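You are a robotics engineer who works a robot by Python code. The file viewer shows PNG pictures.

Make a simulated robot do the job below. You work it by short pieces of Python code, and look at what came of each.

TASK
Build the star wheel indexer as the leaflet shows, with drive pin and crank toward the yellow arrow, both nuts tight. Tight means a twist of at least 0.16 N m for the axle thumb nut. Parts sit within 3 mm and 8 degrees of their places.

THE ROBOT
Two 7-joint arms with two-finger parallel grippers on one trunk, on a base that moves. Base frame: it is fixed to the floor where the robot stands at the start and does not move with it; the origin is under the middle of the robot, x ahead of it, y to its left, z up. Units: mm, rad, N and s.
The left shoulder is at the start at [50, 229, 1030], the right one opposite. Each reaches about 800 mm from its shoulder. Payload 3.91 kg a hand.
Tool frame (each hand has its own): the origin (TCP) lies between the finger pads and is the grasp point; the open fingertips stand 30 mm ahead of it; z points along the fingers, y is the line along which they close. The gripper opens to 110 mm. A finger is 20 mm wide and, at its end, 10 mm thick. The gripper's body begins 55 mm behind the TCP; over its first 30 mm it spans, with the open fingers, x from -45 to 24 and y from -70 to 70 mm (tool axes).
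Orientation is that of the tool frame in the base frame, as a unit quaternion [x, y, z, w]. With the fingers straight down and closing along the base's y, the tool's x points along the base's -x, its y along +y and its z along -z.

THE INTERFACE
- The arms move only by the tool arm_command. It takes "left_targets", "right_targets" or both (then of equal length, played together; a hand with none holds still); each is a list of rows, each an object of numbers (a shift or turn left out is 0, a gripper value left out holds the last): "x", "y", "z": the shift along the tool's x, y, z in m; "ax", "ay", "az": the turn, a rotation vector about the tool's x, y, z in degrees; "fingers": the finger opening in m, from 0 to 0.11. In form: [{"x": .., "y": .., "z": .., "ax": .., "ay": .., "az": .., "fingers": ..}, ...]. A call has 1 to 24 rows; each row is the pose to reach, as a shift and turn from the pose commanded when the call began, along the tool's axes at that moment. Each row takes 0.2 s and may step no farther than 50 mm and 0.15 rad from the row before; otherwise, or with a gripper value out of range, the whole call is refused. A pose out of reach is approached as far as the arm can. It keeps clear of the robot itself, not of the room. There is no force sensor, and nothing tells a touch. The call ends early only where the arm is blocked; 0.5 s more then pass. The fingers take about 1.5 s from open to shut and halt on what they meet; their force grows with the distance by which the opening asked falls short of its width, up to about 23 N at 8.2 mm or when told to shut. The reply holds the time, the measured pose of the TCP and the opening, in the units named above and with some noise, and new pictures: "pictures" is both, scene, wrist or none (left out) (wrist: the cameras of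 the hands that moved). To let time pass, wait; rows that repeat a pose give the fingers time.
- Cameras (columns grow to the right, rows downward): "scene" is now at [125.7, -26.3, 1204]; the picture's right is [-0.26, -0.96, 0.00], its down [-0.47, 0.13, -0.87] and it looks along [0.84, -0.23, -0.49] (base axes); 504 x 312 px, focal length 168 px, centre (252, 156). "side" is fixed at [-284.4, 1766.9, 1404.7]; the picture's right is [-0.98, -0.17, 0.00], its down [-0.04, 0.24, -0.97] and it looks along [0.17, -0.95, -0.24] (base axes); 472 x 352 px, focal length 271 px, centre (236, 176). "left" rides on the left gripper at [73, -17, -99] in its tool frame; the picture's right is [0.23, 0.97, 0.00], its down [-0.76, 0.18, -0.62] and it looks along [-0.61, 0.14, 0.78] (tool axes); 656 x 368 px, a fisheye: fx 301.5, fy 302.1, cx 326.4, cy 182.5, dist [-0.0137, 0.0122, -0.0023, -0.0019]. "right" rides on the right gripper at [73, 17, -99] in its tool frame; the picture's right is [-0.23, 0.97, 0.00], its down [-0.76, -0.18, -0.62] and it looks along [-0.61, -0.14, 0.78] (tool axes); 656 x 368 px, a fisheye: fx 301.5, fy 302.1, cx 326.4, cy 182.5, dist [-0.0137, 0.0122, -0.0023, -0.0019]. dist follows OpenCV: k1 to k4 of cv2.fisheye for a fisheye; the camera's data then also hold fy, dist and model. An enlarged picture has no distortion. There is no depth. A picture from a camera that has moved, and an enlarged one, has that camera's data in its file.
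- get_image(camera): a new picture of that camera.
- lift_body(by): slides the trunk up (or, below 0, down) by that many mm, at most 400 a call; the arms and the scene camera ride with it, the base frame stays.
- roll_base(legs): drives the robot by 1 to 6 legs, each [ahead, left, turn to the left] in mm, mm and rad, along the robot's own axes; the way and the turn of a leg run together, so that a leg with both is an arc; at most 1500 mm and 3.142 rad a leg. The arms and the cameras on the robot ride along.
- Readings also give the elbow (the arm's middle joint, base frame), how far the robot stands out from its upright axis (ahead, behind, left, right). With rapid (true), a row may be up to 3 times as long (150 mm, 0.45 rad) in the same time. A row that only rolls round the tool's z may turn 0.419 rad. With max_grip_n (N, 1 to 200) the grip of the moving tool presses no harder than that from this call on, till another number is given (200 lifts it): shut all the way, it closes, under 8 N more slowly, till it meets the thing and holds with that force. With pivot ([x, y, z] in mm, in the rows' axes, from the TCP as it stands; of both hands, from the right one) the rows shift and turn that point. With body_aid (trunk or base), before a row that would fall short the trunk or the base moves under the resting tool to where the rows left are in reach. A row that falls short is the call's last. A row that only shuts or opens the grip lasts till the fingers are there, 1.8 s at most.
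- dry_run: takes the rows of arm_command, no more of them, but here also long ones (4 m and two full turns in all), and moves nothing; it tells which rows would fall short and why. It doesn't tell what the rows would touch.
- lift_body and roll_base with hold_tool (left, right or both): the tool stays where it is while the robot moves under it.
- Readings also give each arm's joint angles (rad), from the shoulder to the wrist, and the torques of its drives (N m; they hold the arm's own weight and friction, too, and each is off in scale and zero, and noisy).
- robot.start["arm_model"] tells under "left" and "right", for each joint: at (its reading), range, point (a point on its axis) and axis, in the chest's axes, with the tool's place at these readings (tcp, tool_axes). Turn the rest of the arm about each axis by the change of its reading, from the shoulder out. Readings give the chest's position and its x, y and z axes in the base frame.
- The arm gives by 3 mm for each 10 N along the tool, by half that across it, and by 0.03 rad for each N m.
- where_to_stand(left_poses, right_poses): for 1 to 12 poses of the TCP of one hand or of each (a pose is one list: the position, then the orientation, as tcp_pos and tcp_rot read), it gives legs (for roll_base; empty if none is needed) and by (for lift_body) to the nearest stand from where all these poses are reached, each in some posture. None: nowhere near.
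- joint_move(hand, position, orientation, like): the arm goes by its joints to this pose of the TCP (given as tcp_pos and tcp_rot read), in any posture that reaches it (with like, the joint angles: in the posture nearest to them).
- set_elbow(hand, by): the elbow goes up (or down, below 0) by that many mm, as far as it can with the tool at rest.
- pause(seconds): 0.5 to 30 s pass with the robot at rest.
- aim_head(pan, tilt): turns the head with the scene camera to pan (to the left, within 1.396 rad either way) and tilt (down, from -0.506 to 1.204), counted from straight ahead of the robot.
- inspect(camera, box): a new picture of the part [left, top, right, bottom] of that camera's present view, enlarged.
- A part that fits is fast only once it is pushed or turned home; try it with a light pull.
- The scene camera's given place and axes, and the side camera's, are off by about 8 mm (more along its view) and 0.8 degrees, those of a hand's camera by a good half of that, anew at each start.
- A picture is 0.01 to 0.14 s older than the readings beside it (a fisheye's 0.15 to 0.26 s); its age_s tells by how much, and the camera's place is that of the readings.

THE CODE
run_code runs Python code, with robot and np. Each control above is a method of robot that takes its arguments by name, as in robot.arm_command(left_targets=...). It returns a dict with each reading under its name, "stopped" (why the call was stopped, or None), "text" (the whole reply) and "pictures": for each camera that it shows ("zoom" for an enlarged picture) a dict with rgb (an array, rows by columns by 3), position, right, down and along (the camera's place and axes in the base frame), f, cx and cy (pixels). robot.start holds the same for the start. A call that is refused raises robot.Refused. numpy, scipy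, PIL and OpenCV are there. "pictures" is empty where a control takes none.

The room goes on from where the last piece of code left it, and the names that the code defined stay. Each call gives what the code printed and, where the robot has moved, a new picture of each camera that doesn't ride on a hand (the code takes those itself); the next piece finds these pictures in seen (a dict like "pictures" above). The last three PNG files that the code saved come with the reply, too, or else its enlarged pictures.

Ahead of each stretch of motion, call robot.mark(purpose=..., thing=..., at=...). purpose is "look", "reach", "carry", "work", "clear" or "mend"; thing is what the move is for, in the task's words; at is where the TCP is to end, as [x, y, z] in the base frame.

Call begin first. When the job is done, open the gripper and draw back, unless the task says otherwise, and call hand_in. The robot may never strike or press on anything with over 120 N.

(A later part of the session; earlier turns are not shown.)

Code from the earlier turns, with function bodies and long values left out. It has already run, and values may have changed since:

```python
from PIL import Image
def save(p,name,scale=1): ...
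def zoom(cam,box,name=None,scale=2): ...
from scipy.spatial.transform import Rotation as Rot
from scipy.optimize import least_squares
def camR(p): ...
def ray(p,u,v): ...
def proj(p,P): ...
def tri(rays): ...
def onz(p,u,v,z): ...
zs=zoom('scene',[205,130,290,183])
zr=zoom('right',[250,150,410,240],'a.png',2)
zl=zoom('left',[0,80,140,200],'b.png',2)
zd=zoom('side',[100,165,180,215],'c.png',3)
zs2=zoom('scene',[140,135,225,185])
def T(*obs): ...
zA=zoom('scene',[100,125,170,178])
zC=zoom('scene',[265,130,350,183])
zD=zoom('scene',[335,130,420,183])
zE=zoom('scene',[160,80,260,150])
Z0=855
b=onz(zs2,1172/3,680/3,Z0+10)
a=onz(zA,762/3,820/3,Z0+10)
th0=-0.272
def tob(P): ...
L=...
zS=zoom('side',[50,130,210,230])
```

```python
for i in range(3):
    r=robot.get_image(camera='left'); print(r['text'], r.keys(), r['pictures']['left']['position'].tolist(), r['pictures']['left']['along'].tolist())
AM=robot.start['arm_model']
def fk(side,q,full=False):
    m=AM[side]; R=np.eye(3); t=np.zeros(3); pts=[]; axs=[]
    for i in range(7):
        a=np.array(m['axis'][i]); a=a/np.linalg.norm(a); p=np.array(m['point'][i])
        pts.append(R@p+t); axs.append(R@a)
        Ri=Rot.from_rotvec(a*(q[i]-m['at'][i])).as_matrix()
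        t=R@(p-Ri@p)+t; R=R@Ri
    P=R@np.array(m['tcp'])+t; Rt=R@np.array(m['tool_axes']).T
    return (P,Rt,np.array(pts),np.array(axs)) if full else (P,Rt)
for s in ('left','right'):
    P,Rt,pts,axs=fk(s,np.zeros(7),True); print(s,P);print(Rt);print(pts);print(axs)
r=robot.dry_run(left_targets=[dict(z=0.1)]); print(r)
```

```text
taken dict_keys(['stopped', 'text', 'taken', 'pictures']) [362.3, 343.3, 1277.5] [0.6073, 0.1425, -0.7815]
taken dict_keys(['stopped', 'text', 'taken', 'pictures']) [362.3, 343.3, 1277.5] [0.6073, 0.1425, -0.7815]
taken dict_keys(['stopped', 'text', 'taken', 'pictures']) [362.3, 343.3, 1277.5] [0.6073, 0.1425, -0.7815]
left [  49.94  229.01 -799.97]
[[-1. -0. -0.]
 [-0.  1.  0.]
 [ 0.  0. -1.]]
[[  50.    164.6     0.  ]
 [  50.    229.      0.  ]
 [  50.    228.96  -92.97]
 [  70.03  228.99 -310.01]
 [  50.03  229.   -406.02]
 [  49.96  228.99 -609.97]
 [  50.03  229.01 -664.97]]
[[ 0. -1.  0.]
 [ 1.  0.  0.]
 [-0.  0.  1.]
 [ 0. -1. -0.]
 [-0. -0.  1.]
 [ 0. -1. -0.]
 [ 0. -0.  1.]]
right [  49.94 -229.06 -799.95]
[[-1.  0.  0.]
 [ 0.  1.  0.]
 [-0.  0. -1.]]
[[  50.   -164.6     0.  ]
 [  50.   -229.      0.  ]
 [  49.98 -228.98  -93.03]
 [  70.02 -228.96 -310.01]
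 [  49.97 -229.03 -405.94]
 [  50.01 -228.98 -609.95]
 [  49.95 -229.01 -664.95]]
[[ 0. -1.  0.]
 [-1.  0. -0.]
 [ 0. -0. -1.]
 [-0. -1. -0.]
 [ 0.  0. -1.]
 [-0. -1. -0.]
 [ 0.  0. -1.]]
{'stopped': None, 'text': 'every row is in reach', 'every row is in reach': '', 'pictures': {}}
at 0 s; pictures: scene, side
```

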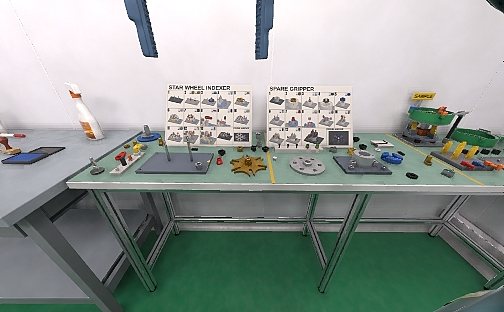

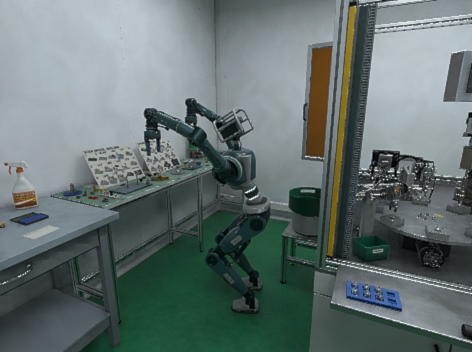

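```python
TH=-0.277
RB=Rot.from_euler('z',TH).as_matrix()
def B(X,Y=None,Z=None):
    v=np.array(X if Y is None else [X,Y,Z],float); return v@RB.T
def tob(P): return np.asarray(P,float)@RB
R0=np.diag([-1.,1,-1])
def Rdown(yaw_deg,tilt=0.):  # bench-frame yaw; tilt>0 leans fingers forward
    return RB@Rot.from_euler('z',yaw_deg,degrees=True).as_matrix()@Rot.from_euler('y',-tilt,degrees=True).as_matrix()@R0
def ik(side,P,R,chest,head,q0,w=0.02):
    Rc=Rot.from_euler('z',head).as_matrix(); Pc=Rc.T@(np.asarray(P)-chest); Rt=Rc.T@R
    rg=np.array(AM[side]['range']); mid=rg.mean(1); half=(rg[:,1]-rg[:,0])/2
    def f(q):
        p,r=fk(side,q); return np.r_[(p-Pc)/10,Rot.from_matrix(r@Rt.T).as_rotvec()*30,w*3*((q-mid)/half)**3]
    s=least_squares(f,np.clip(q0,rg[:,0]+.01,rg[:,1]-.01),bounds=(rg[:,0],rg[:,1]))
    p,r,pts,_=fk(side,s.x,True)
    return s.x,np.linalg.norm(p-Pc),np.minimum(s.x-rg[:,0],rg[:,1]-s.x).min(),Rc@pts[3]+chest
for hz in (1130,1200):
  ch=B(345,300,hz); print('chest',hz)
  for side,names in (('left',dict(short=(834,598,885),driver=(960,563,915),pin=(626,492,895),ax1=(692,336,1000),ax2=(692,247,900),ax2h=(692,247,1050))),('right',dict(tall=(797,66,885),star=(674,26,895),dial=(675,-200,895),ax1=(692,336,1000),ax1l=(692,336,900),ax2=(692,247,1000)))):
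    for q0 in ([0.7,0.8,0.5,1.4,0,-1,0],[0.7,0.8,-0.5,1.4,0,-1,0],[0.7,0.8,-0.5,1.4,0,1,0]):
      print(side,q0)
      for k,v in names.items():
        q,e,m,el=ik(side,B(*v),Rdown(0),ch,TH,np.array(q0,float)); print('  ',k,q,round(e,1),round(m,2),tob(el))
```

```text
chest 1130
left [0.7, 0.8, 0.5, 1.4, 0, -1, 0]
   short [ 1.47  0.95 -1.61  1.63  1.51 -1.46  0.68] 0.0 0.55 [ 589.94  770.05 1110.  ]
   driver [ 1.53  0.5  -1.58  0.9   1.56 -1.52  0.4 ] 0.0 0.48 [ 676.07  660.86 1118.95]
   pin [ 1.5   1.04 -1.7   2.47  1.4  -1.48  1.45] 0.0 0.04 [ 569.33  785.73 1115.53]
   ax1 [ 1.91  0.41 -1.71  2.02  1.85 -1.44  1.57] 0.0 0.5 [ 671.89  634.13 1223.76]
   ax2 [ 1.62  0.11 -1.74  1.8   1.58 -1.4   1.68] 0.0 0.51 [ 705.12  542.9  1142.  ]
   ax2h [ 1.99  0.12 -1.63  1.74  1.98 -1.49  1.59] 0.0 0.51 [ 678.81  547.04 1255.04]
left [0.7, 0.8, -0.5, 1.4, 0, -1, 0]
   short [ 1.47  0.95 -1.61  1.63  1.51 -1.46  0.68] 0.0 0.55 [ 589.94  770.05 1110.  ]
   driver [ 1.53  0.5  -1.58  0.9   1.56 -1.52  0.4 ] 0.0 0.48 [ 676.07  660.86 1118.94]
   pin [ 1.5   1.04 -1.7   2.47  1.4  -1.48  1.45] 0.0 0.04 [ 569.33  785.73 1115.54]
   ax1 [ 1.91  0.41 -1.71  2.02  1.85 -1.44  1.57] 0.0 0.5 [ 671.89  634.13 1223.75]
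   ax2 [ 1.62  0.11 -1.74  1.8   1.58 -1.4   1.68] 0.0 0.51 [ 705.12  542.9  1141.99]
   ax2h [ 1.99  0.12 -1.63  1.74  1.98 -1.49  1.59] 0.0 0.51 [ 678.81  547.04 1255.04]
left [0.7, 0.8, -0.5, 1.4, 0, 1, 0]
   short [ 1.47  0.95 -1.61  1.63  1.51 -1.46  0.68] 0.0 0.55 [ 589.94  770.05 1110.  ]
   driver [ 1.53  0.5  -1.58  0.9   1.56 -1.52  0.4 ] 0.0 0.48 [ 676.07  660.86 1118.94]
   pin [ 1.5   1.04 -1.7   2.47  1.4  -1.48  1.45] 0.0 0.04 [ 569.33  785.73 1115.55]
   ax1 [ 1.91  0.41 -1.71  2.02  1.85 -1.44  1.57] 0.0 0.5 [ 671.89  634.13 1223.75]
   ax2 [ 1.62  0.11 -1.74  1.8   1.58 -1.4   1.68] 0.0 0.51 [ 705.12  542.9  1141.99]
   ax2h [ 1.99  0.12 -1.63  1.74  1.98 -1.49  1.59] 0.0 0.51 [ 678.81  547.04 1255.05]
right [0.7, 0.8, 0.5, 1.4, 0, -1, 0]
   tall [ 1.5   0.9  -1.65  1.82  1.49 -1.45  0.93] 0.0 0.56 [ 602.32 -159.73 1112.9 ]
   star [ 1.38  1.27 -1.53  2.3   1.43 -1.5   1.03] 0.0 0.21 [ 502.73 -219.67 1109.54]
   dial [-0.53  1.33  0.56  1.88  1.38 -1.65  0.17] 0.0 0.36 [ 376.84 -232.45 1065.99]
   ax1 [ 1.89  0.17 -1.69  1.84  1.86 -1.44  1.63] 0.0 0.57 [ 689.1    37.5  1224.32]
   ax1l [ 1.63  0.16 -1.75  1.85  1.58 -1.39  1.68] 0.0 0.56 [ 703.87   40.59 1143.7 ]
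   ax2 [ 1.91  0.47 -1.71  2.05  1.85 -1.45  1.55] 0.0 0.46 [ 665.64  -50.6  1222.08]
right [0.7, 0.8, -0.5, 1.4, 0, -1, 0]
   tall [ 1.5   0.9  -1.65  1.82  1.49 -1.45  0.93] 0.0 0.56 [ 602.32 -159.73 1112.9 ]
   star [ 1.38  1.27 -1.53  2.3   1.43 -1.5   1.03] 0.0 0.21 [ 502.73 -219.67 1109.54]
   dial [ 0.25  1.8  -0.58  1.88  1.7  -1.2   0.19] 0.0 0.63 [ 396.31 -233.32 1192.41]
   ax1 [ 1.89  0.17 -1.68  1.84  1.86 -1.44  1.63] 0.0 0.57 [ 689.1    37.5  1224.31]
   ax1l [ 1.63  0.16 -1.75  1.85  1.58 -1.39  1.68] 0.0 0.56 [ 703.87   40.59 1143.69]
   ax2 [ 1.91  0.47 -1.71  2.05  1.85 -1.45  1.55] 0.0 0.46 [ 665.64  -50.59 1222.09]
right [0.7, 0.8, -0.5, 1.4, 0, 1, 0]
   tall [ 1.5   0.9  -1.65  1.82  1.49 -1.45  0.93] 0.0 0.56 [ 602.32 -159.73 1112.89]
   star [ 1.38  1.27 -1.53  2.3   1.43 -1.5   1.03] 0.0 0.21 [ 502.73 -219.67 1109.54]
   dial [ 0.25  1.8  -0.58  1.88  1.7  -1.2   0.19] 0.0 0.63 [ 396.31 -233.32 1192.42]
   ax1 [ 1.89  0.17 -1.69  1.84  1.86 -1.44  1.63] 0.0 0.57 [ 689.1    37.5  1224.32]
   ax1l [ 1.63  0.16 -1.75  1.85  1.58 -1.39  1.68] 0.0 0.56 [ 703.87   40.59 1143.69]
   ax2 [ 1.91  0.47 -1.71  2.05  1.85 -1.45  1.55] 0.0 0.46 [ 665.64  -50.6  1222.08]
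chest 1200
left [0.7, 0.8, 0.5, 1.4, 0, -1, 0]
   short [ 1.26  0.91 -1.52  1.56  1.38 -1.37  0.66] 0.0 0.63 [ 590.3   762.47 1137.86]
   driver [ 1.37  0.47 -1.49  0.83  1.45 -1.44  0.37] 0.0 0.56 [ 675.39  651.07 1145.35]
   pin [ 1.18  1.02 -1.65  2.39  1.13 -1.45  1.41] 0.0 0.12 [ 560.85  782.12 1129.78]
   ax1 [ 1.72  0.4  -1.76  2.04  1.64 -1.39  1.61] 0.0 0.48 [ 685.08  632.23 1241.29]
   ax2 [ 1.4   0.11 -1.76  1.74  1.37 -1.4   1.66] 0.0 0.51 [ 700.34  542.64 1144.41]
   ax2h [ 1.84  0.12 -1.69  1.8   1.81 -1.43  1.65] 0.0 0.52 [ 695.04  545.17 1278.88]
left [0.7, 0.8, -0.5, 1.4, 0, -1, 0]
   short [ 1.26  0.91 -1.52  1.56  1.38 -1.37  0.66] 0.0 0.63 [ 590.3   762.47 1137.86]
   driver [ 1.37  0.47 -1.49  0.83  1.45 -1.44  0.37] 0.0 0.56 [ 675.39  651.07 1145.35]
   pin [ 1.18  1.02 -1.65  2.39  1.13 -1.45  1.41] 0.0 0.12 [ 560.86  782.12 1129.79]
   ax1 [ 1.72  0.4  -1.76  2.04  1.64 -1.39  1.61] 0.0 0.48 [ 685.09  632.23 1241.27]
   ax2 [ 1.4   0.11 -1.76  1.74  1.37 -1.4   1.66] 0.0 0.51 [ 700.34  542.64 1144.41]
   ax2h [ 1.84  0.12 -1.69  1.8   1.81 -1.43  1.65] 0.0 0.52 [ 695.04  545.17 1278.88]
left [0.7, 0.8, -0.5, 1.4, 0, 1, 0]
   short [ 1.26  0.91 -1.52  1.56  1.38 -1.37  0.66] 0.0 0.63 [ 590.3   762.47 1137.86]
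   driver [ 1.37  0.47 -1.49  0.83  1.45 -1.44  0.37] 0.0 0.56 [ 675.39  651.07 1145.35]
   pin [ 1.18  1.02 -1.65  2.39  1.13 -1.45  1.41] 0.0 0.12 [ 560.86  782.12 1129.79]
   ax1 [ 1.72  0.4  -1.76  2.04  1.64 -1.39  1.61] 0.0 0.48 [ 685.08  632.23 1241.28]
   ax2 [ 1.4   0.11 -1.76  1.74  1.37 -1.4   1.66] 0.0 0.51 [ 700.34  542.63 1144.42]
   ax2h [ 1.84  0.12 -1.69  1.8   1.81 -1.43  1.65] 0.0 0.52 [ 695.04  545.18 1278.88]
right [0.7, 0.8, 0.5, 1.4, 0, -1, 0]
   tall [ 1.27  0.87 -1.58  1.75  1.34 -1.38  0.91] 0.0 0.63 [ 600.77 -153.01 1136.82]
   star [ 1.08  1.23 -1.45  2.23  1.22 -1.4   1.02] 0.0 0.29 [ 503.77 -214.53 1143.83]
   dial [-0.49  1.33  0.3   1.82  1.31 -1.43  0.17] 0.0 0.57 [ 379.63 -231.43 1130.63]
   ax1 [ 1.71  0.16 -1.74  1.85  1.67 -1.4   1.67] 0.0 0.57 [ 701.46   39.92 1240.38]
   ax1l [ 1.41  0.16 -1.76  1.79  1.36 -1.4   1.66] 0.0 0.56 [ 699.48   40.91 1146.16]
   ax2 [ 1.72  0.46 -1.76  2.07  1.63 -1.4   1.59] 0.0 0.44 [ 678.76  -49.02 1239.87]
right [0.7, 0.8, -0.5, 1.4, 0, -1, 0]
   tall [ 1.27  0.87 -1.58  1.75  1.34 -1.38  0.91] 0.0 0.63 [ 600.77 -153.01 1136.82]
   star [ 1.08  1.23 -1.45  2.23  1.22 -1.4   1.02] 0.0 0.29 [ 503.77 -214.52 1143.82]
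   dial [ 0.23  1.65 -0.67  1.82  1.54 -1.12  0.22] 0.0 0.69 [ 407.38 -239.   1216.07]
   ax1 [ 1.71  0.16 -1.74  1.85  1.67 -1.4   1.67] 0.0 0.57 [ 701.45   39.93 1240.39]
   ax1l [ 1.41  0.16 -1.76  1.79  1.36 -1.4   1.66] 0.0 0.56 [ 699.48   40.91 1146.16]
   ax2 [ 1.72  0.46 -1.76  2.07  1.63 -1.4   1.59] 0.0 0.44 [ 678.76  -49.02 1239.85]
right [0.7, 0.8, -0.5, 1.4, 0, 1, 0]
   tall [ 1.27  0.87 -1.58  1.75  1.34 -1.38  0.91] 0.0 0.63 [ 600.76 -153.01 1136.81]
   star [ 1.08  1.23 -1.45  2.23  1.22 -1.4   1.02] 0.0 0.29 [ 503.77 -214.53 1143.83]
   dial [ 0.23  1.65 -0.67  1.82  1.54 -1.12  0.22] 0.0 0.69 [ 407.39 -239.   1216.07]
   ax1 [ 1.71  0.16 -1.74  1.85  1.67 -1.4   1.67] 0.0 0.57 [ 701.46   39.92 1240.38]
   ax1l [ 1.41  0.16 -1.76  1.79  1.36 -1.4   1.66] 0.0 0.56 [ 699.48   40.91 1146.15]
   ax2 [ 1.72  0.46 -1.76  2.07  1.63 -1.4   1.59] 0.0 0.44 [ 678.76  -49.02 1239.85]
at 0 s; pictures: none, as the robot has not moved
```

```python
def tile(ims,name,cols=2):
    ims=[np.asarray(i['rgb'] if isinstance(i,dict) else i).astype('uint8') for i in ims]
    h=max(i.shape[0] for i in ims); w=max(i.shape[1] for i in ims); rows=-(-len(ims)//cols)
    out=np.zeros((h*rows,w*cols,3),'uint8')
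    for k,i in enumerate(ims): out[(k//cols)*h:(k//cols)*h+i.shape[0],(k%cols)*w:(k%cols)*w+i.shape[1]]=i
    Image.fromarray(out).save(name)
fl1=zoom('left',[160,75,250,165]); fl2=zoom('left',[405,120,495,210]); fr1=zoom('right',[165,115,255,205]); fr2=zoom('right',[410,65,500,155])
tile([fl1,fl2,fr1,fr2],'a.png')
for z in (fl1,fl2,fr1,fr2): print(z['f'],z['cx'],z['cy'])
for s,zs_ in (('left',(fl1,fl2)),('right',(fr1,fr2))):
    P=np.array(robot.start[s+'_tcp_pos']); R=Rot.from_quat(robot.start[s+'_tcp_rot']).as_matrix()
    print(s,(zs_[0]['position']-P)@R); np.set_printoptions(precision=4); print(R.T@camR(zs_[0])); np.set_printoptions(precision=2)
    for z,sg in zip(zs_,(-1,1)):
        print(proj(z,[P+R@np.array([x,sg*55,30]) for x in (10,-10)]))
```

```text
1674.2 1090.4 729.2
1762.7 -471.1 445.6
1797.2 1091.1 480.8
1604.7 -459.0 779.5
left [ 73.63 -15.85 -98.6 ]
[[ 0.2256 -0.7615 -0.6077]
 [ 0.9742  0.1759  0.1413]
 [-0.0007 -0.6239  0.7815]]
[[431.61 244.86]
 [434.71 460.12]]
[[173.77 217.41]
 [ 75.89 400.99]]
right [ 73.11  17.8  -97.45]
[[-0.2265 -0.7633 -0.605 ]
 [ 0.974  -0.1781 -0.14  ]
 [-0.0009 -0.621   0.7838]]
[[403.44 262.57]
 [506.09 450.13]]
[[149.82 325.45]
 [149.16 532.34]]
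at 0 s; pictures: a.png
```

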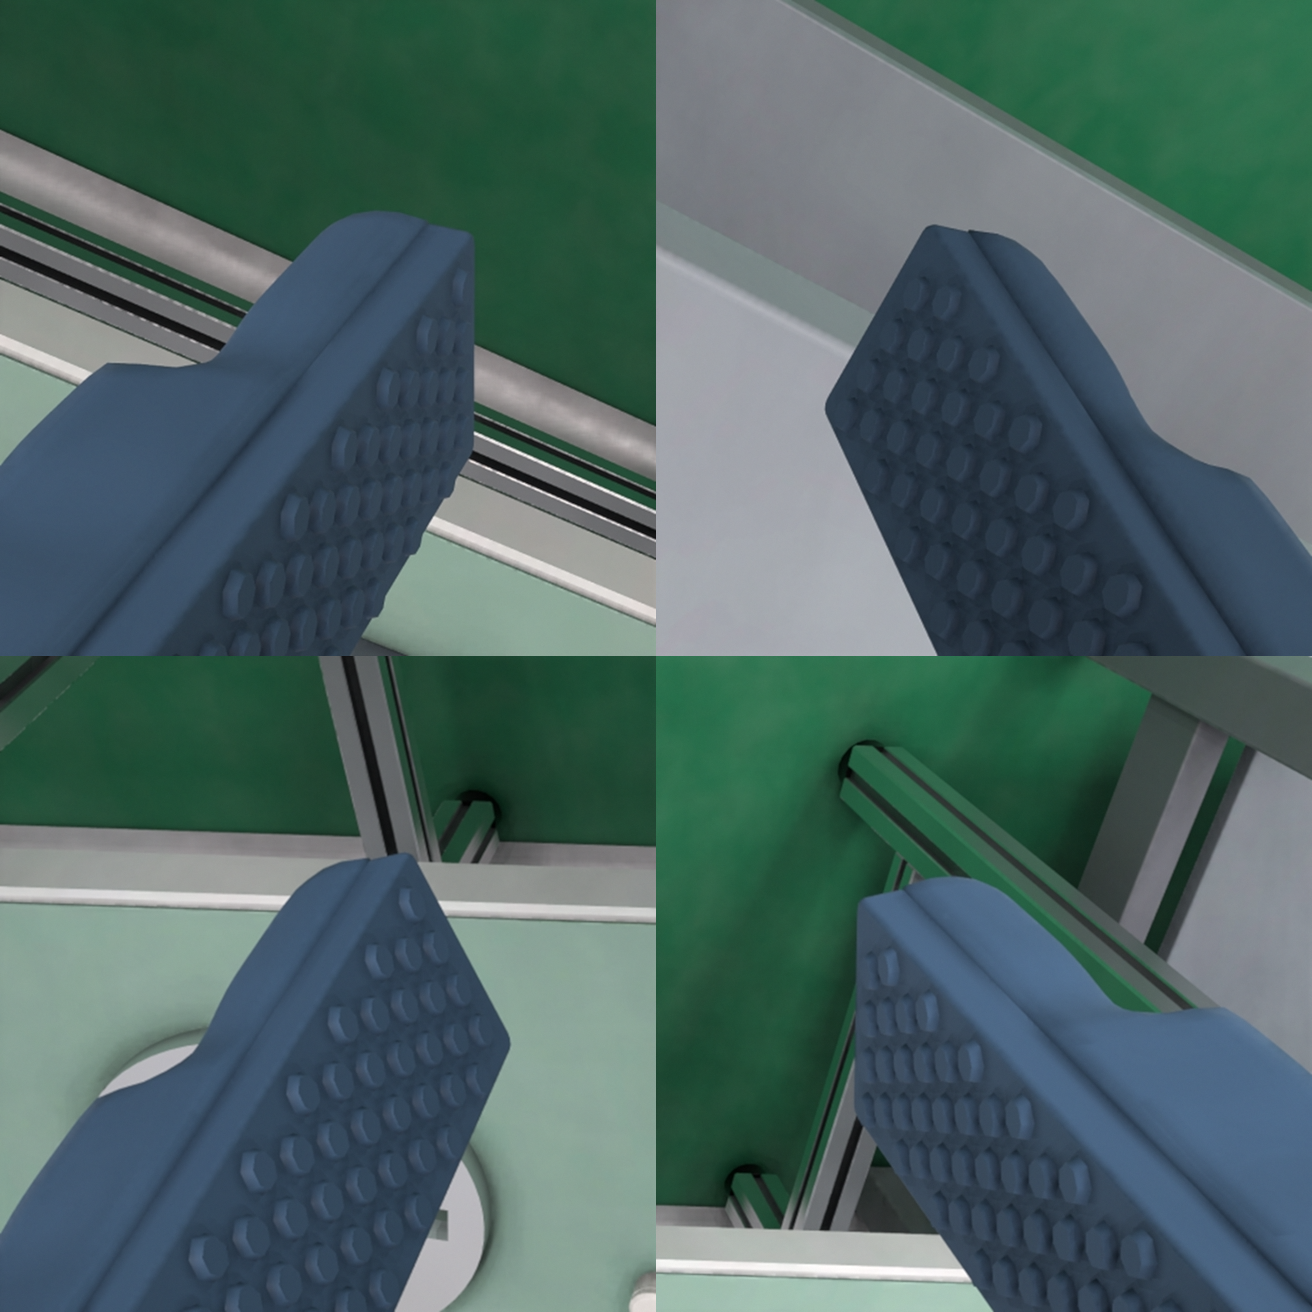

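```python
FING={'left':[(fl1,(10,-55),(473,231)),(fl1,(-10,-55),(475,452)),(fl2,(10,55),(273,223)),(fl2,(-10,55),(167,408))],
      'right':[(fr1,(10,-55),(411,197)),(fr1,(-10,-55),(512,387)),(fr2,(10,55),(202,244)),(fr2,(-10,55),(199,456))]}
LOG=[]; S={}
def camnow(side): 
    p=robot.get_image(camera=side)['pictures'][side]; return p
def note(r):
    global S
    S=r; e={k:v for k,v in r.items() if k not in('pictures','text')}
    for s in ('left','right'):
        p=camnow(s); e[s+'_cam']=(np.array(p['position']),camR(p))
    LOG.append(e)
    if r.get('stopped'): print('STOPPED',r['stopped'])
    return r
def meas(side,r=None):
    r=r or S; return np.array(r[side+'_tcp_pos'],float),Rot.from_quat(r[side+'_tcp_rot']).as_matrix()
def yawof(R):
    M=RB.T@R@R0; return Rot.from_matrix(M).as_euler('zyx',degrees=True)
def show(side=None):
    for s in ([side] if side else ('left','right')):
        P,R=meas(s); print(s,tob(P),yawof(R),'w',S[s+'_width'],'q',S[s+'_joint angles'],'tq',S[s+'_joint torques'])
note(robot.start)
robot.mark(purpose='reach',thing='bushes',at=B(834,598,1020).tolist())
r=note(robot.lift_body(by=150)); print(r['text'])
ch=np.array(r['chest position']); 
RDY={'left':np.array([470,298,1020.]),'right':np.array([432,-234,1020.])}
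for s in RDY:
    q,e,m,el=ik(s,RDY[s],R0,ch,0,np.array([1.3,.9,-1.5,1.6,1.4,-1.4,.7])); print(q,e,m,el)
    r=note(robot.joint_move(hand=s,position=RDY[s].tolist(),orientation=[0,1,0,0],like=q.tolist())); print(r['text'])
```

```text
clock: 2.3
left_tcp_pos: [434.7, 359.7, 1328.4]
left_tcp_rot: [-0.001, 1.0, 0.0, 0.0]
left_width: 109.9
left_joint angles: [-0.405, 2.468, 0.703, 1.175, 2.314, -1.918, 0.244]
left_joint torques: [8.11, 8.39, 3.8, -4.18, 0.12, -0.1, 0.12]
left_elbow: [158.5, 411.6, 1404.2]
right_tcp_pos: [347.8, -47.3, 1391.9]
right_tcp_rot: [0.0, 1.0, 0.0, 0.001]
right_width: 110.1
right_joint angles: [2.595, 0.211, -1.731, 1.15, -0.642, 2.011, -2.066]
right_joint torques: [9.05, 1.9, 4.18, -4.03, -0.04, 0.0, -0.17]
right_elbow: [213.9, -274.9, 1441.1]
trunk travel left (down, up): [-400.0, 103.0]
robot x, y, heading: [0.7, 1.5, -0.0]
stands out: [481.0, 295.0, 484.0, 342.0]
chest position: [0.3, 0.1, 1180.0]
chest axes: [[1.0, 0.0, -0.0002], [0.0, 1.0, -0.0001], [0.0002, 0.0001, 1.0]]
head pan, tilt: [-0.267, 0.511]
[ 1.74  1.01 -1.7   1.73  1.66 -1.57  0.72] 0.0003381766350577678 0.43587431081105876 [ 230.92  480.29 1208.07]
clock: 6.9
left_tcp_pos: [470.6, 297.9, 1020.6]
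left_tcp_rot: [0.002, 1.0, 0.0, 0.001]
left_width: 109.9
left_joint angles: [1.693, 1.009, -1.634, 1.728, 1.641, -1.597, 0.716]
left_joint torques: [9.99, -0.04, 5.81, -0.92, 0.01, 0.08, 0.17]
left_elbow: [231.2, 481.1, 1200.2]
right_tcp_pos: [347.5, -47.1, 1392.2]
right_tcp_rot: [0.0, 1.0, 0.0, 0.001]
right_width: 110.1
right_joint angles: [2.595, 0.208, -1.73, 1.145, -0.642, 2.014, -2.068]
right_joint torques: [8.25, 2.74, 4.03, -3.49, -0.06, -0.18, -0.08]
right_elbow: [211.3, -271.0, 1439.2]
trunk travel left (down, up): [-400.0, 103.0]
robot x, y, heading: [0.7, 1.5, -0.0]
stands out: [518.0, 295.0, 544.0, 341.0]
chest position: [-1.1, 0.0, 1179.4]
chest axes: [[1.0, 0.0, 0.0], [0.0, 1.0, 0.0], [0.0, 0.0, 1.0]]
head pan, tilt: [-0.267, 0.511]
[ 1.77  0.95 -1.72  1.92  1.68 -1.54  0.96] 0.00032290787590450473 0.4629145179118561 [ 244.51 -468.75 1215.63]
clock: 12.0
left_tcp_pos: [470.4, 297.7, 1020.3]
left_tcp_rot: [0.002, 1.0, -0.001, 0.001]
left_width: 109.9
left_joint angles: [1.693, 1.009, -1.634, 1.728, 1.641, -1.597, 0.714]
left_joint torques: [10.19, -0.1, 6.1, -0.81, 0.03, 0.02, 0.16]
left_elbow: [231.2, 481.1, 1200.2]
right_tcp_pos: [432.4, -233.1, 1020.6]
right_tcp_rot: [-0.001, 1.0, -0.002, 0.002]
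right_width: 110.1
right_joint angles: [1.73, 0.948, -1.665, 1.922, 1.665, -1.573, 0.967]
right_joint torques: [10.84, -0.4, 7.37, -0.31, -0.03, -0.1, -0.09]
right_elbow: [243.2, -470.0, 1207.3]
trunk travel left (down, up): [-400.0, 103.0]
robot x, y, heading: [0.7, 1.5, -0.0]
stands out: [518.0, 295.0, 544.0, 533.0]
chest position: [-1.1, 0.0, 1179.3]
chest axes: [[1.0, 0.0, 0.0], [0.0, 1.0, -0.0001], [0.0, 0.0001, 1.0]]
head pan, tilt: [-0.267, 0.511]
at 12 s; pictures: scene, side
```

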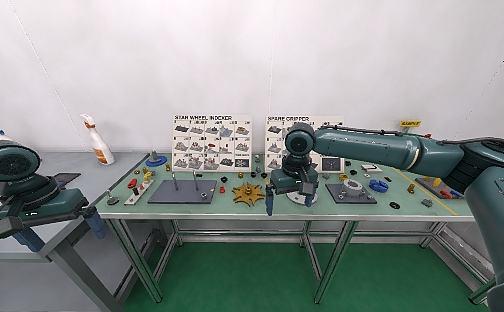

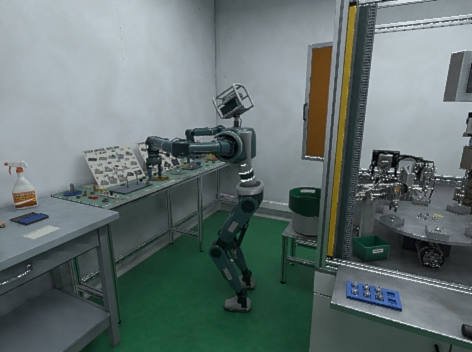

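```python
zoom('scene',[320,140,400,200],'a.png',2)
zoom('scene',[225,140,290,200],'b.png',2)
def leg_to(X,Y,head):
    x,y,h=S['robot x, y, heading']; d=Rot.from_euler('z',-h).apply(B(X,Y,0)-[x,y,0])[:2]; t=head-h
    V=np.array([[np.sin(t)/t,-(1-np.cos(t))/t],[(1-np.cos(t))/t,np.sin(t)/t]]) if abs(t)>1e-4 else np.eye(2)
    a=np.linalg.solve(V,d); return [float(a[0]),float(a[1]),float(t)]
lg=leg_to(345,300,TH); print(lg)
r=note(robot.roll_base(legs=[lg])); print(r['text']); show(); print(tob(S['chest position']))
r=note(robot.aim_head(pan=0,tilt=0.9))
```

```text
[383.85344666223, 248.70947086458213, -0.277]
clock: 15.0
left_tcp_pos: [950.2, 337.9, 1019.0]
left_tcp_rot: [0.148, 0.989, 0.0, 0.001]
left_width: 109.9
left_joint angles: [1.693, 1.009, -1.634, 1.728, 1.641, -1.597, 0.714]
left_joint torques: [10.66, 1.07, 5.88, -0.86, 0.05, 0.01, 0.2]
left_elbow: [772.2, 582.8, 1199.8]
right_tcp_pos: [761.1, -160.7, 1020.1]
right_tcp_rot: [0.144, 0.99, -0.001, 0.002]
right_width: 110.1
right_joint angles: [1.73, 0.948, -1.665, 1.92, 1.665, -1.571, 0.967]
right_joint torques: [10.67, -0.1, 7.21, -0.42, -0.04, -0.11, -0.1]
right_elbow: [512.8, -333.5, 1209.5]
trunk travel left (down, up): [-399.0, 104.0]
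robot x, y, heading: [412.5, 187.4, -0.295]
stands out: [518.0, 295.0, 544.0, 533.0]
chest position: [413.9, 187.0, 1178.8]
chest axes: [[0.9578, -0.2875, -0.0002], [0.2875, 0.9578, -0.0002], [0.0002, 0.0001, 1.0]]
head pan, tilt: [-0.267, 0.511]
left [ 821.57  584.87 1019.  ] [-1.15 -0.11  0.01] w 109.9 q [1.693, 1.009, -1.634, 1.728, 1.641, -1.597, 0.714] tq [10.66, 1.07, 5.88, -0.86, 0.05, 0.01, 0.2]
right [ 776.03   53.56 1020.1 ] [-0.68 -0.24 -0.08] w 110.1 q [1.73, 0.948, -1.665, 1.92, 1.665, -1.571, 0.967] tq [10.67, -0.1, 7.21, -0.42, -0.04, -0.11, -0.1]
[ 346.98  293.06 1178.8 ]
at 16 s; pictures: scene, side, a.png, b.png
```

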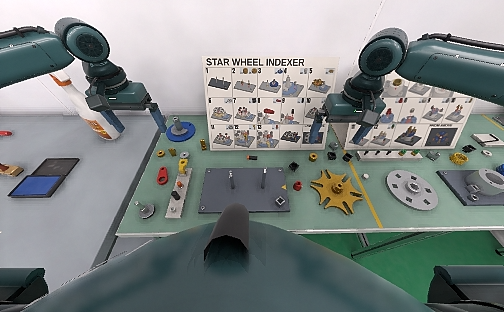

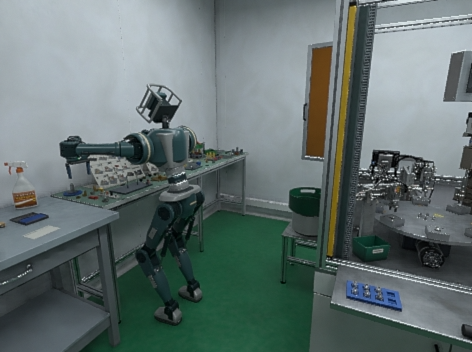

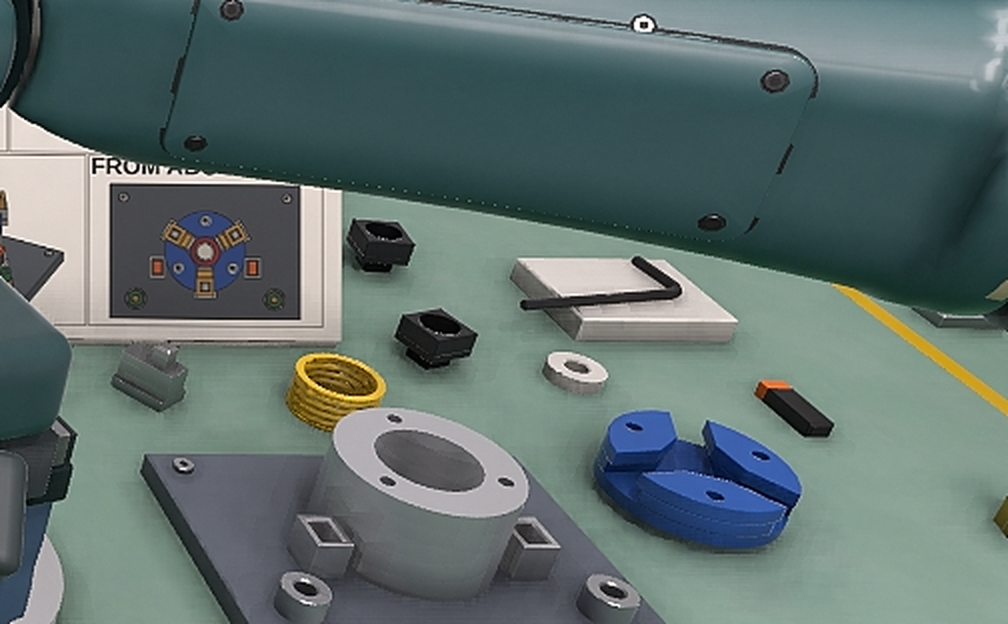

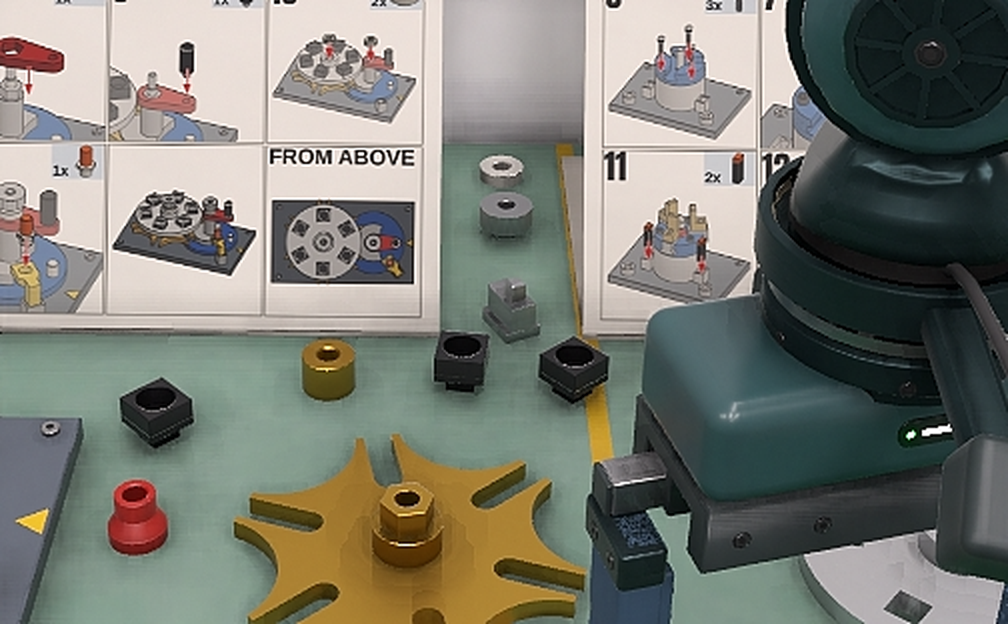

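```python
for s in ('left','right'):
    print(s)
    for e in LOG:
        P,R=meas(s,e); c,C=e[s+'_cam']; print('  ',c,(c-P)@R, Rot.from_matrix(R.T@C).as_rotvec()*1000)
pl=camnow('left'); pr=camnow('right'); save(pl,'a.png',2); save(pr,'b.png',2)
zoom('scene',[125,105,305,225],'c.png',3)
```

```text
left
   [ 362.3  343.3 1277.5] [ 73.63 -15.85 -98.6 ] [-568.28 -450.77 1289.07]
   [ 362.4  343.3 1426.2] [ 72.33 -16.26 -97.8 ] [-567.14 -449.99 1286.56]
   [ 396.4  281.9 1118.2] [ 73.94 -16.3  -97.75] [-567.89 -451.23 1286.64]
   [ 396.3  282.  1118. ] [ 73.84 -16.19 -97.82] [-567.75 -450.68 1287.26]
   [ 874.5  343.3 1118.3] [ 73.77 -16.97 -99.45] [-565.78 -451.82 1284.87]
   [ 874.7  343.3 1118.4] [ 73.86 -17.   -99.45] [-565.89 -451.75 1284.81]
right
   [ 276.1  -31.2 1340.2] [ 73.11  17.8  -97.45] [-477.26 -599.36 1723.8 ]
   [ 275.3  -30.7 1490.9] [ 72.3   16.6  -99.14] [-477.21 -600.14 1724.54]
   [ 274.9  -30.4 1491.1] [ 72.4   16.7  -99.05] [-477.66 -600.77 1723.44]
   [ 358.6 -216.4 1118. ] [ 73.38  16.46 -97.76] [-477.54 -600.22 1726.07]
   [ 695.2 -124.2 1118. ] [ 73.15  16.08 -98.23] [-475.36 -604.09 1723.63]
   [ 695.3 -124.3 1118. ] [ 73.25  16.05 -98.23] [-475.5  -604.1  1723.98]
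at 16 s; pictures: a.png, b.png, c.png
```

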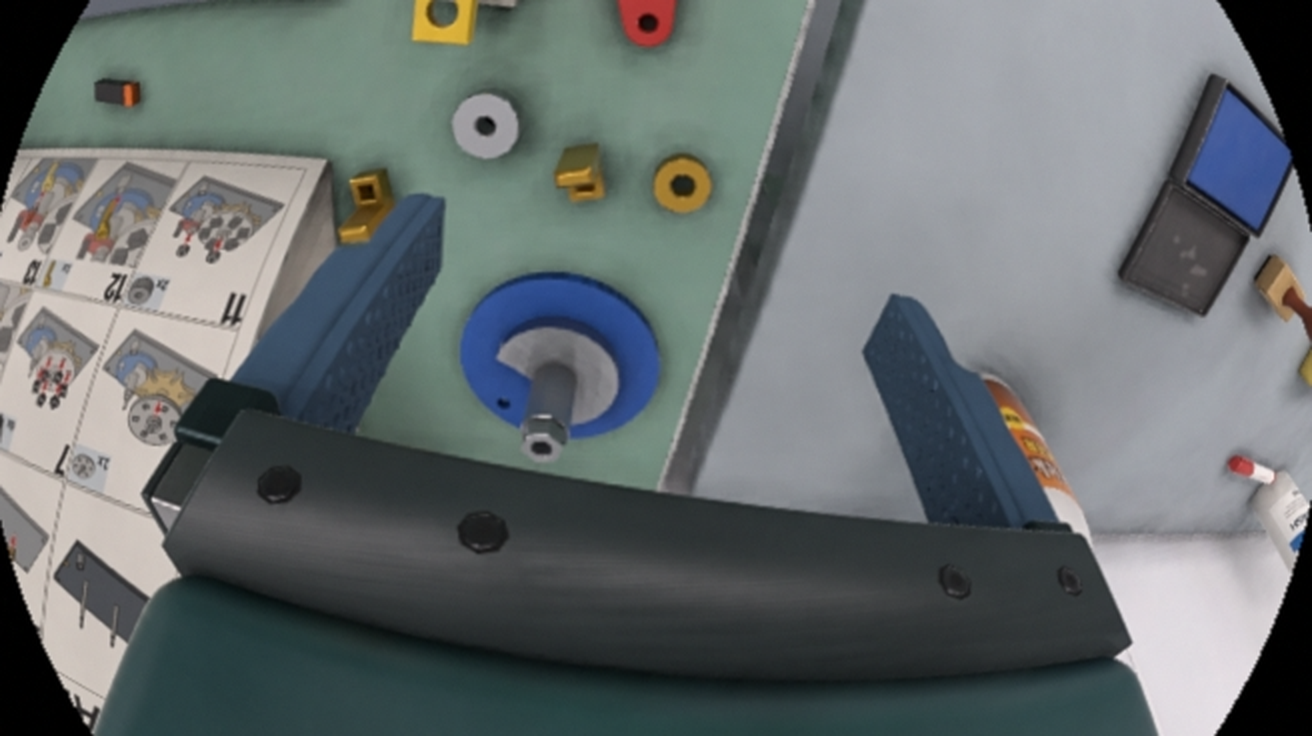

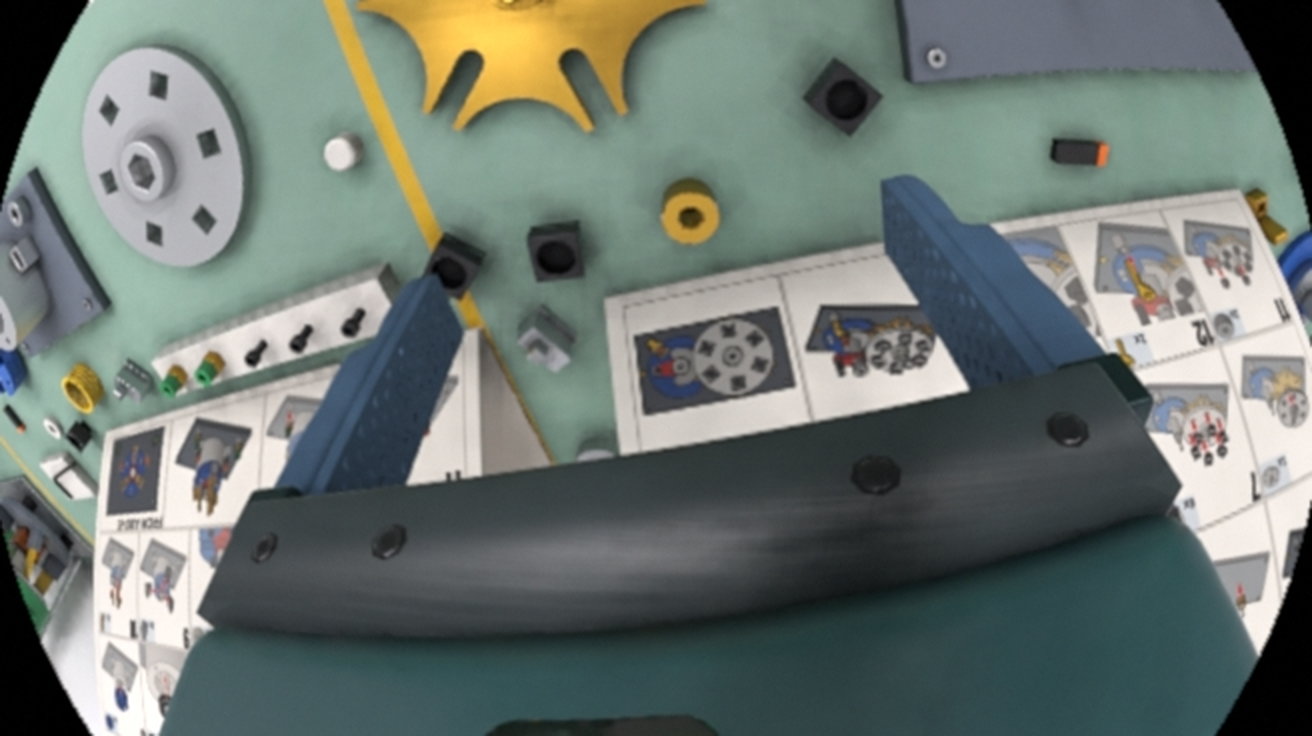

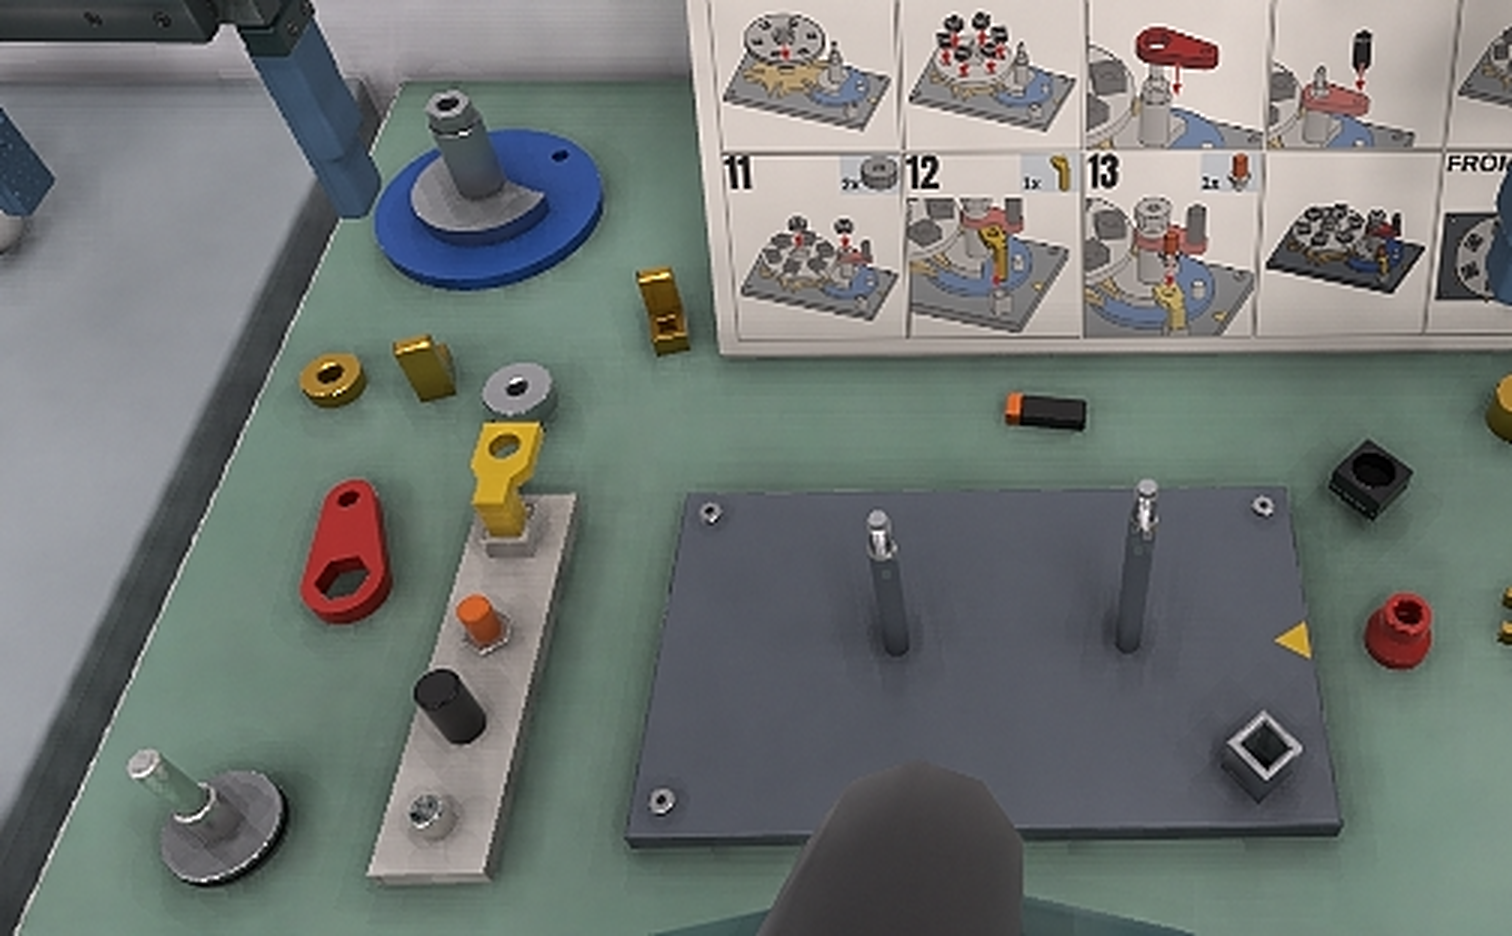

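```python
from scipy.ndimage import map_coordinates, gaussian_filter
D={'left':np.zeros(6),'right':np.zeros(6),'scene':np.zeros(6),'side':np.zeros(6)}
def mount(side):
    ts=[];Rs=[]
    for s in ('left','right'):
        for e in LOG:
            P,R=meas(s,e); c,C=e[s+'_cam']; t=(c-P)@R; al=R.T@C[:,2]
            ts.append([np.hypot(t[0],t[1]),t[2],np.arctan2(abs(al[1]),-al[0]),np.arccos(al[2])])
    return np.mean(ts,0),np.std(ts,0)
print(mount('left')[0]*[1,1,57.296,57.296],mount('left')[1]*[1,1,57.296,57.296])
def setmount(rad=75.,zz=-98.5,az=13.03,ti=38.5):
    global MT; MT={}
    for s,sg in (('left',-1),('right',1)):
        a=np.radians(az)*sg; t=np.radians(ti); u=np.array([np.cos(a),np.sin(a),0])
        al=-u*np.sin(t)+np.array([0,0,np.cos(t)]); ri=np.array([-np.sin(a),np.cos(a),0]); dn=np.cross(al,ri)
        MT[s]=(u*rad+[0,0,zz],np.array([ri,dn,al]).T)
setmount()
def toolof(p,side=None):
    side=side or p['cam']; t,M=MT[side]; R=camR(p)@M.T; return np.array(p['position'])-R@t,R
def tool(side):
    P,R=toolof(camnow(side),side); return P,R
def cor(p,d=None):
    d=D[p['cam']] if d is None else d; C=camR(p); C2=C@Rot.from_rotvec(d[3:]/1000).as_matrix()
    q={k:v for k,v in p.items()}; q['position']=tob(np.array(p['position'])+C@d[:3]); C2=RB.T@C2
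    q['right'],q['down'],q['along']=C2.T; return q   # corrected camera, in BENCH axes
def toolb(side,p=None):
    P,R=tool(side) if p is None else toolof(p); return tob(P),RB.T@R
def full(cam):
    p=robot.get_image(camera=cam)['pictures'][cam]; p['cam']=cam; return p
def zoom(cam,box,name=None,scale=2):
    p=robot.inspect(camera=cam,box=[float(b) for b in box])['pictures']['zoom']; p['cam']=cam
    if name: save(p,name,scale)
    return p
def zat(cam,P,half=25,name=None,scale=1):
    p=full(cam); q=cor(p); u,v=proj(q,P)[0]; d=np.linalg.norm(np.array(P)-q['position']); h=half/d*p['f']
    H,W=p['rgb'].shape[:2]
    if cam=='scene':
        h=h/max(0.5,((np.array(P)-q['position'])@q['along']/d))**1.5
        bx=[u-h*W/H,v-h,u+h*W/H,v+h]
    else: bx=[u-h,v-h,u+h,v+h]
    bx=[max(0,bx[0]),max(0,bx[1]),min(W,bx[2]),min(H,bx[3])]
    return zoom(cam,[round(b) for b in bx],name,scale)
def edges(p,pts3,nrm3,win=8,pol=0,sig=1.0):
    q=cor(p); uv=proj(q,pts3); n=proj(q,pts3+0.05*nrm3)-uv
    tn=proj(q,pts3+0.05*np.cross([0,0,1.],nrm3))-uv; tn/=np.linalg.norm(tn,axis=1)[:,None]+1e-12
    n=n-(n*tn).sum(1)[:,None]*tn; n/=np.linalg.norm(n,axis=1)[:,None]+1e-12
    im=gaussian_filter(np.asarray(p['rgb'],float),(sig,sig,0)); s=np.arange(-win-1,win+1.01,0.25)
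    xs=uv[:,0,None]+n[:,0,None]*s-0.5; ys=uv[:,1,None]+n[:,1,None]*s-0.5
    pr=np.stack([map_coordinates(im[...,c],[ys,xs],order=1,mode='nearest') for c in range(3)],-1)
    g=(pr[:,8:]-pr[:,:-8]); sm=s[4:-4]
    if isinstance(pol,(list,tuple,np.ndarray)): m=np.maximum(g@np.array(pol,float),0)
    else: m=np.linalg.norm(g,axis=2)*(1 if pol==0 else (g.sum(2)*pol>0))
    k=m.argmax(1); mx=m.max(1); w=np.maximum(m-0.7*mx[:,None],0)*(abs(sm[None]-sm[k][:,None])<2.1)
    off=(w*sm).sum(1)/(w.sum(1)+1e-9); H,W=im.shape[:2]
    ok=(mx>4)&(k>0)&(k<len(sm)-1)&(uv[:,0]>3)&(uv[:,0]<W-3)&(uv[:,1]>3)&(uv[:,1]<H-3)
    return uv+n*off[:,None],ok,mx
def backz(p,uv,z,d=None):
    q=cor(p,d); dd=np.c_[(uv[:,0]-q['cx'])/q['f'],(uv[:,1]-q['cy'])/q['f'],np.ones(len(uv))]@camR(q).T
    return q['position']+dd*((z-q['position'][2])/dd[:,2])[:,None]
def px(p,u,v,z): return backz(p,np.array([[u,v]],float),z)[0]
def circ(p,c,r,arcs=((0,360),),wins=(14,6,3),pol=0,fixr=False,draw=True):
    c=np.array(c,float); a=np.radians(np.concatenate([np.arange(s,e,3.) for s,e in arcs])); N=np.c_[np.cos(a),np.sin(a),0*a]
    for w in wins:
        uv,ok,mx=edges(p,c+r*N,N,w,pol); Q=backz(p,uv[ok],c[2])[:,:2]
        f=lambda x: np.linalg.norm(Q-x[:2],axis=1)-(r if fixr else x[2])
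        s=least_squares(f,[c[0],c[1],r],loss='cauchy',f_scale=0.1); c[:2]=s.x[:2]; r=r if fixr else s.x[2]
    res=f(s.x); 
    if draw: p.setdefault('ov',[]).append(c+r*N)
    return dict(p=p,c=c,r=r,uv=proj(cor(p),c)[0],pts=uv[ok][abs(res)<0.2],mad=float(np.median(abs(res))),inl=float((abs(res)<0.2).sum()/len(a)))
def pc(n,o): print(n,o['c'],'d=%.2f mad=%.2f inl=%.2f'%(2*o['r'],o['mad'],o['inl']))
def ov(p,extra=(),gain=1.0):
    im=np.asarray(p['rgb']).astype('uint8').copy()
    if gain!=1: im=(255*(im/255.)**(1/gain)).astype('uint8')
    q=cor(p)
    for col,L in (((255,0,255),p.get('ov',[])),((0,255,255),extra)):
        for pts in L:
            for u,v in proj(q,pts):
                if 0<=u<im.shape[1] and 0<=v<im.shape[0]: im[int(v):int(v)+2,int(u):int(u)+2]=col
    return im
def ring(c,r,n=60):
    a=np.linspace(0,2*np.pi,n,endpoint=False); return np.array(c,float)+r*np.c_[np.cos(a),np.sin(a),0*a]
for s in FING:
    for z,_,_ in FING[s]: z['cam']=s
pl=full('left');pr=full('right')
def fz(p,u,v,z):
    o,d=ray(cor(p),u,v); return o+d*(z-o[2])/d[2]
A1=zat('left',fz(pl,341,92,862),32); A2=zat('left',fz(pl,243,62,870),32); A3=zat('left',fz(pl,272,200,880),55)
A4=zat('right',fz(pr,345,107,872),32); A5=zat('right',fz(pr,422,49,876),32); A6=zat('right',fz(pr,171,76,866),32)
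tile([A1,A2,A4,A5],'a.png'); tile([A3,A6],'b.png')
```

```text
[ 75.09 -98.39  13.13  38.51] [0.58 0.69 0.11 0.07]
at 16 s; pictures: a.png, b.png
```

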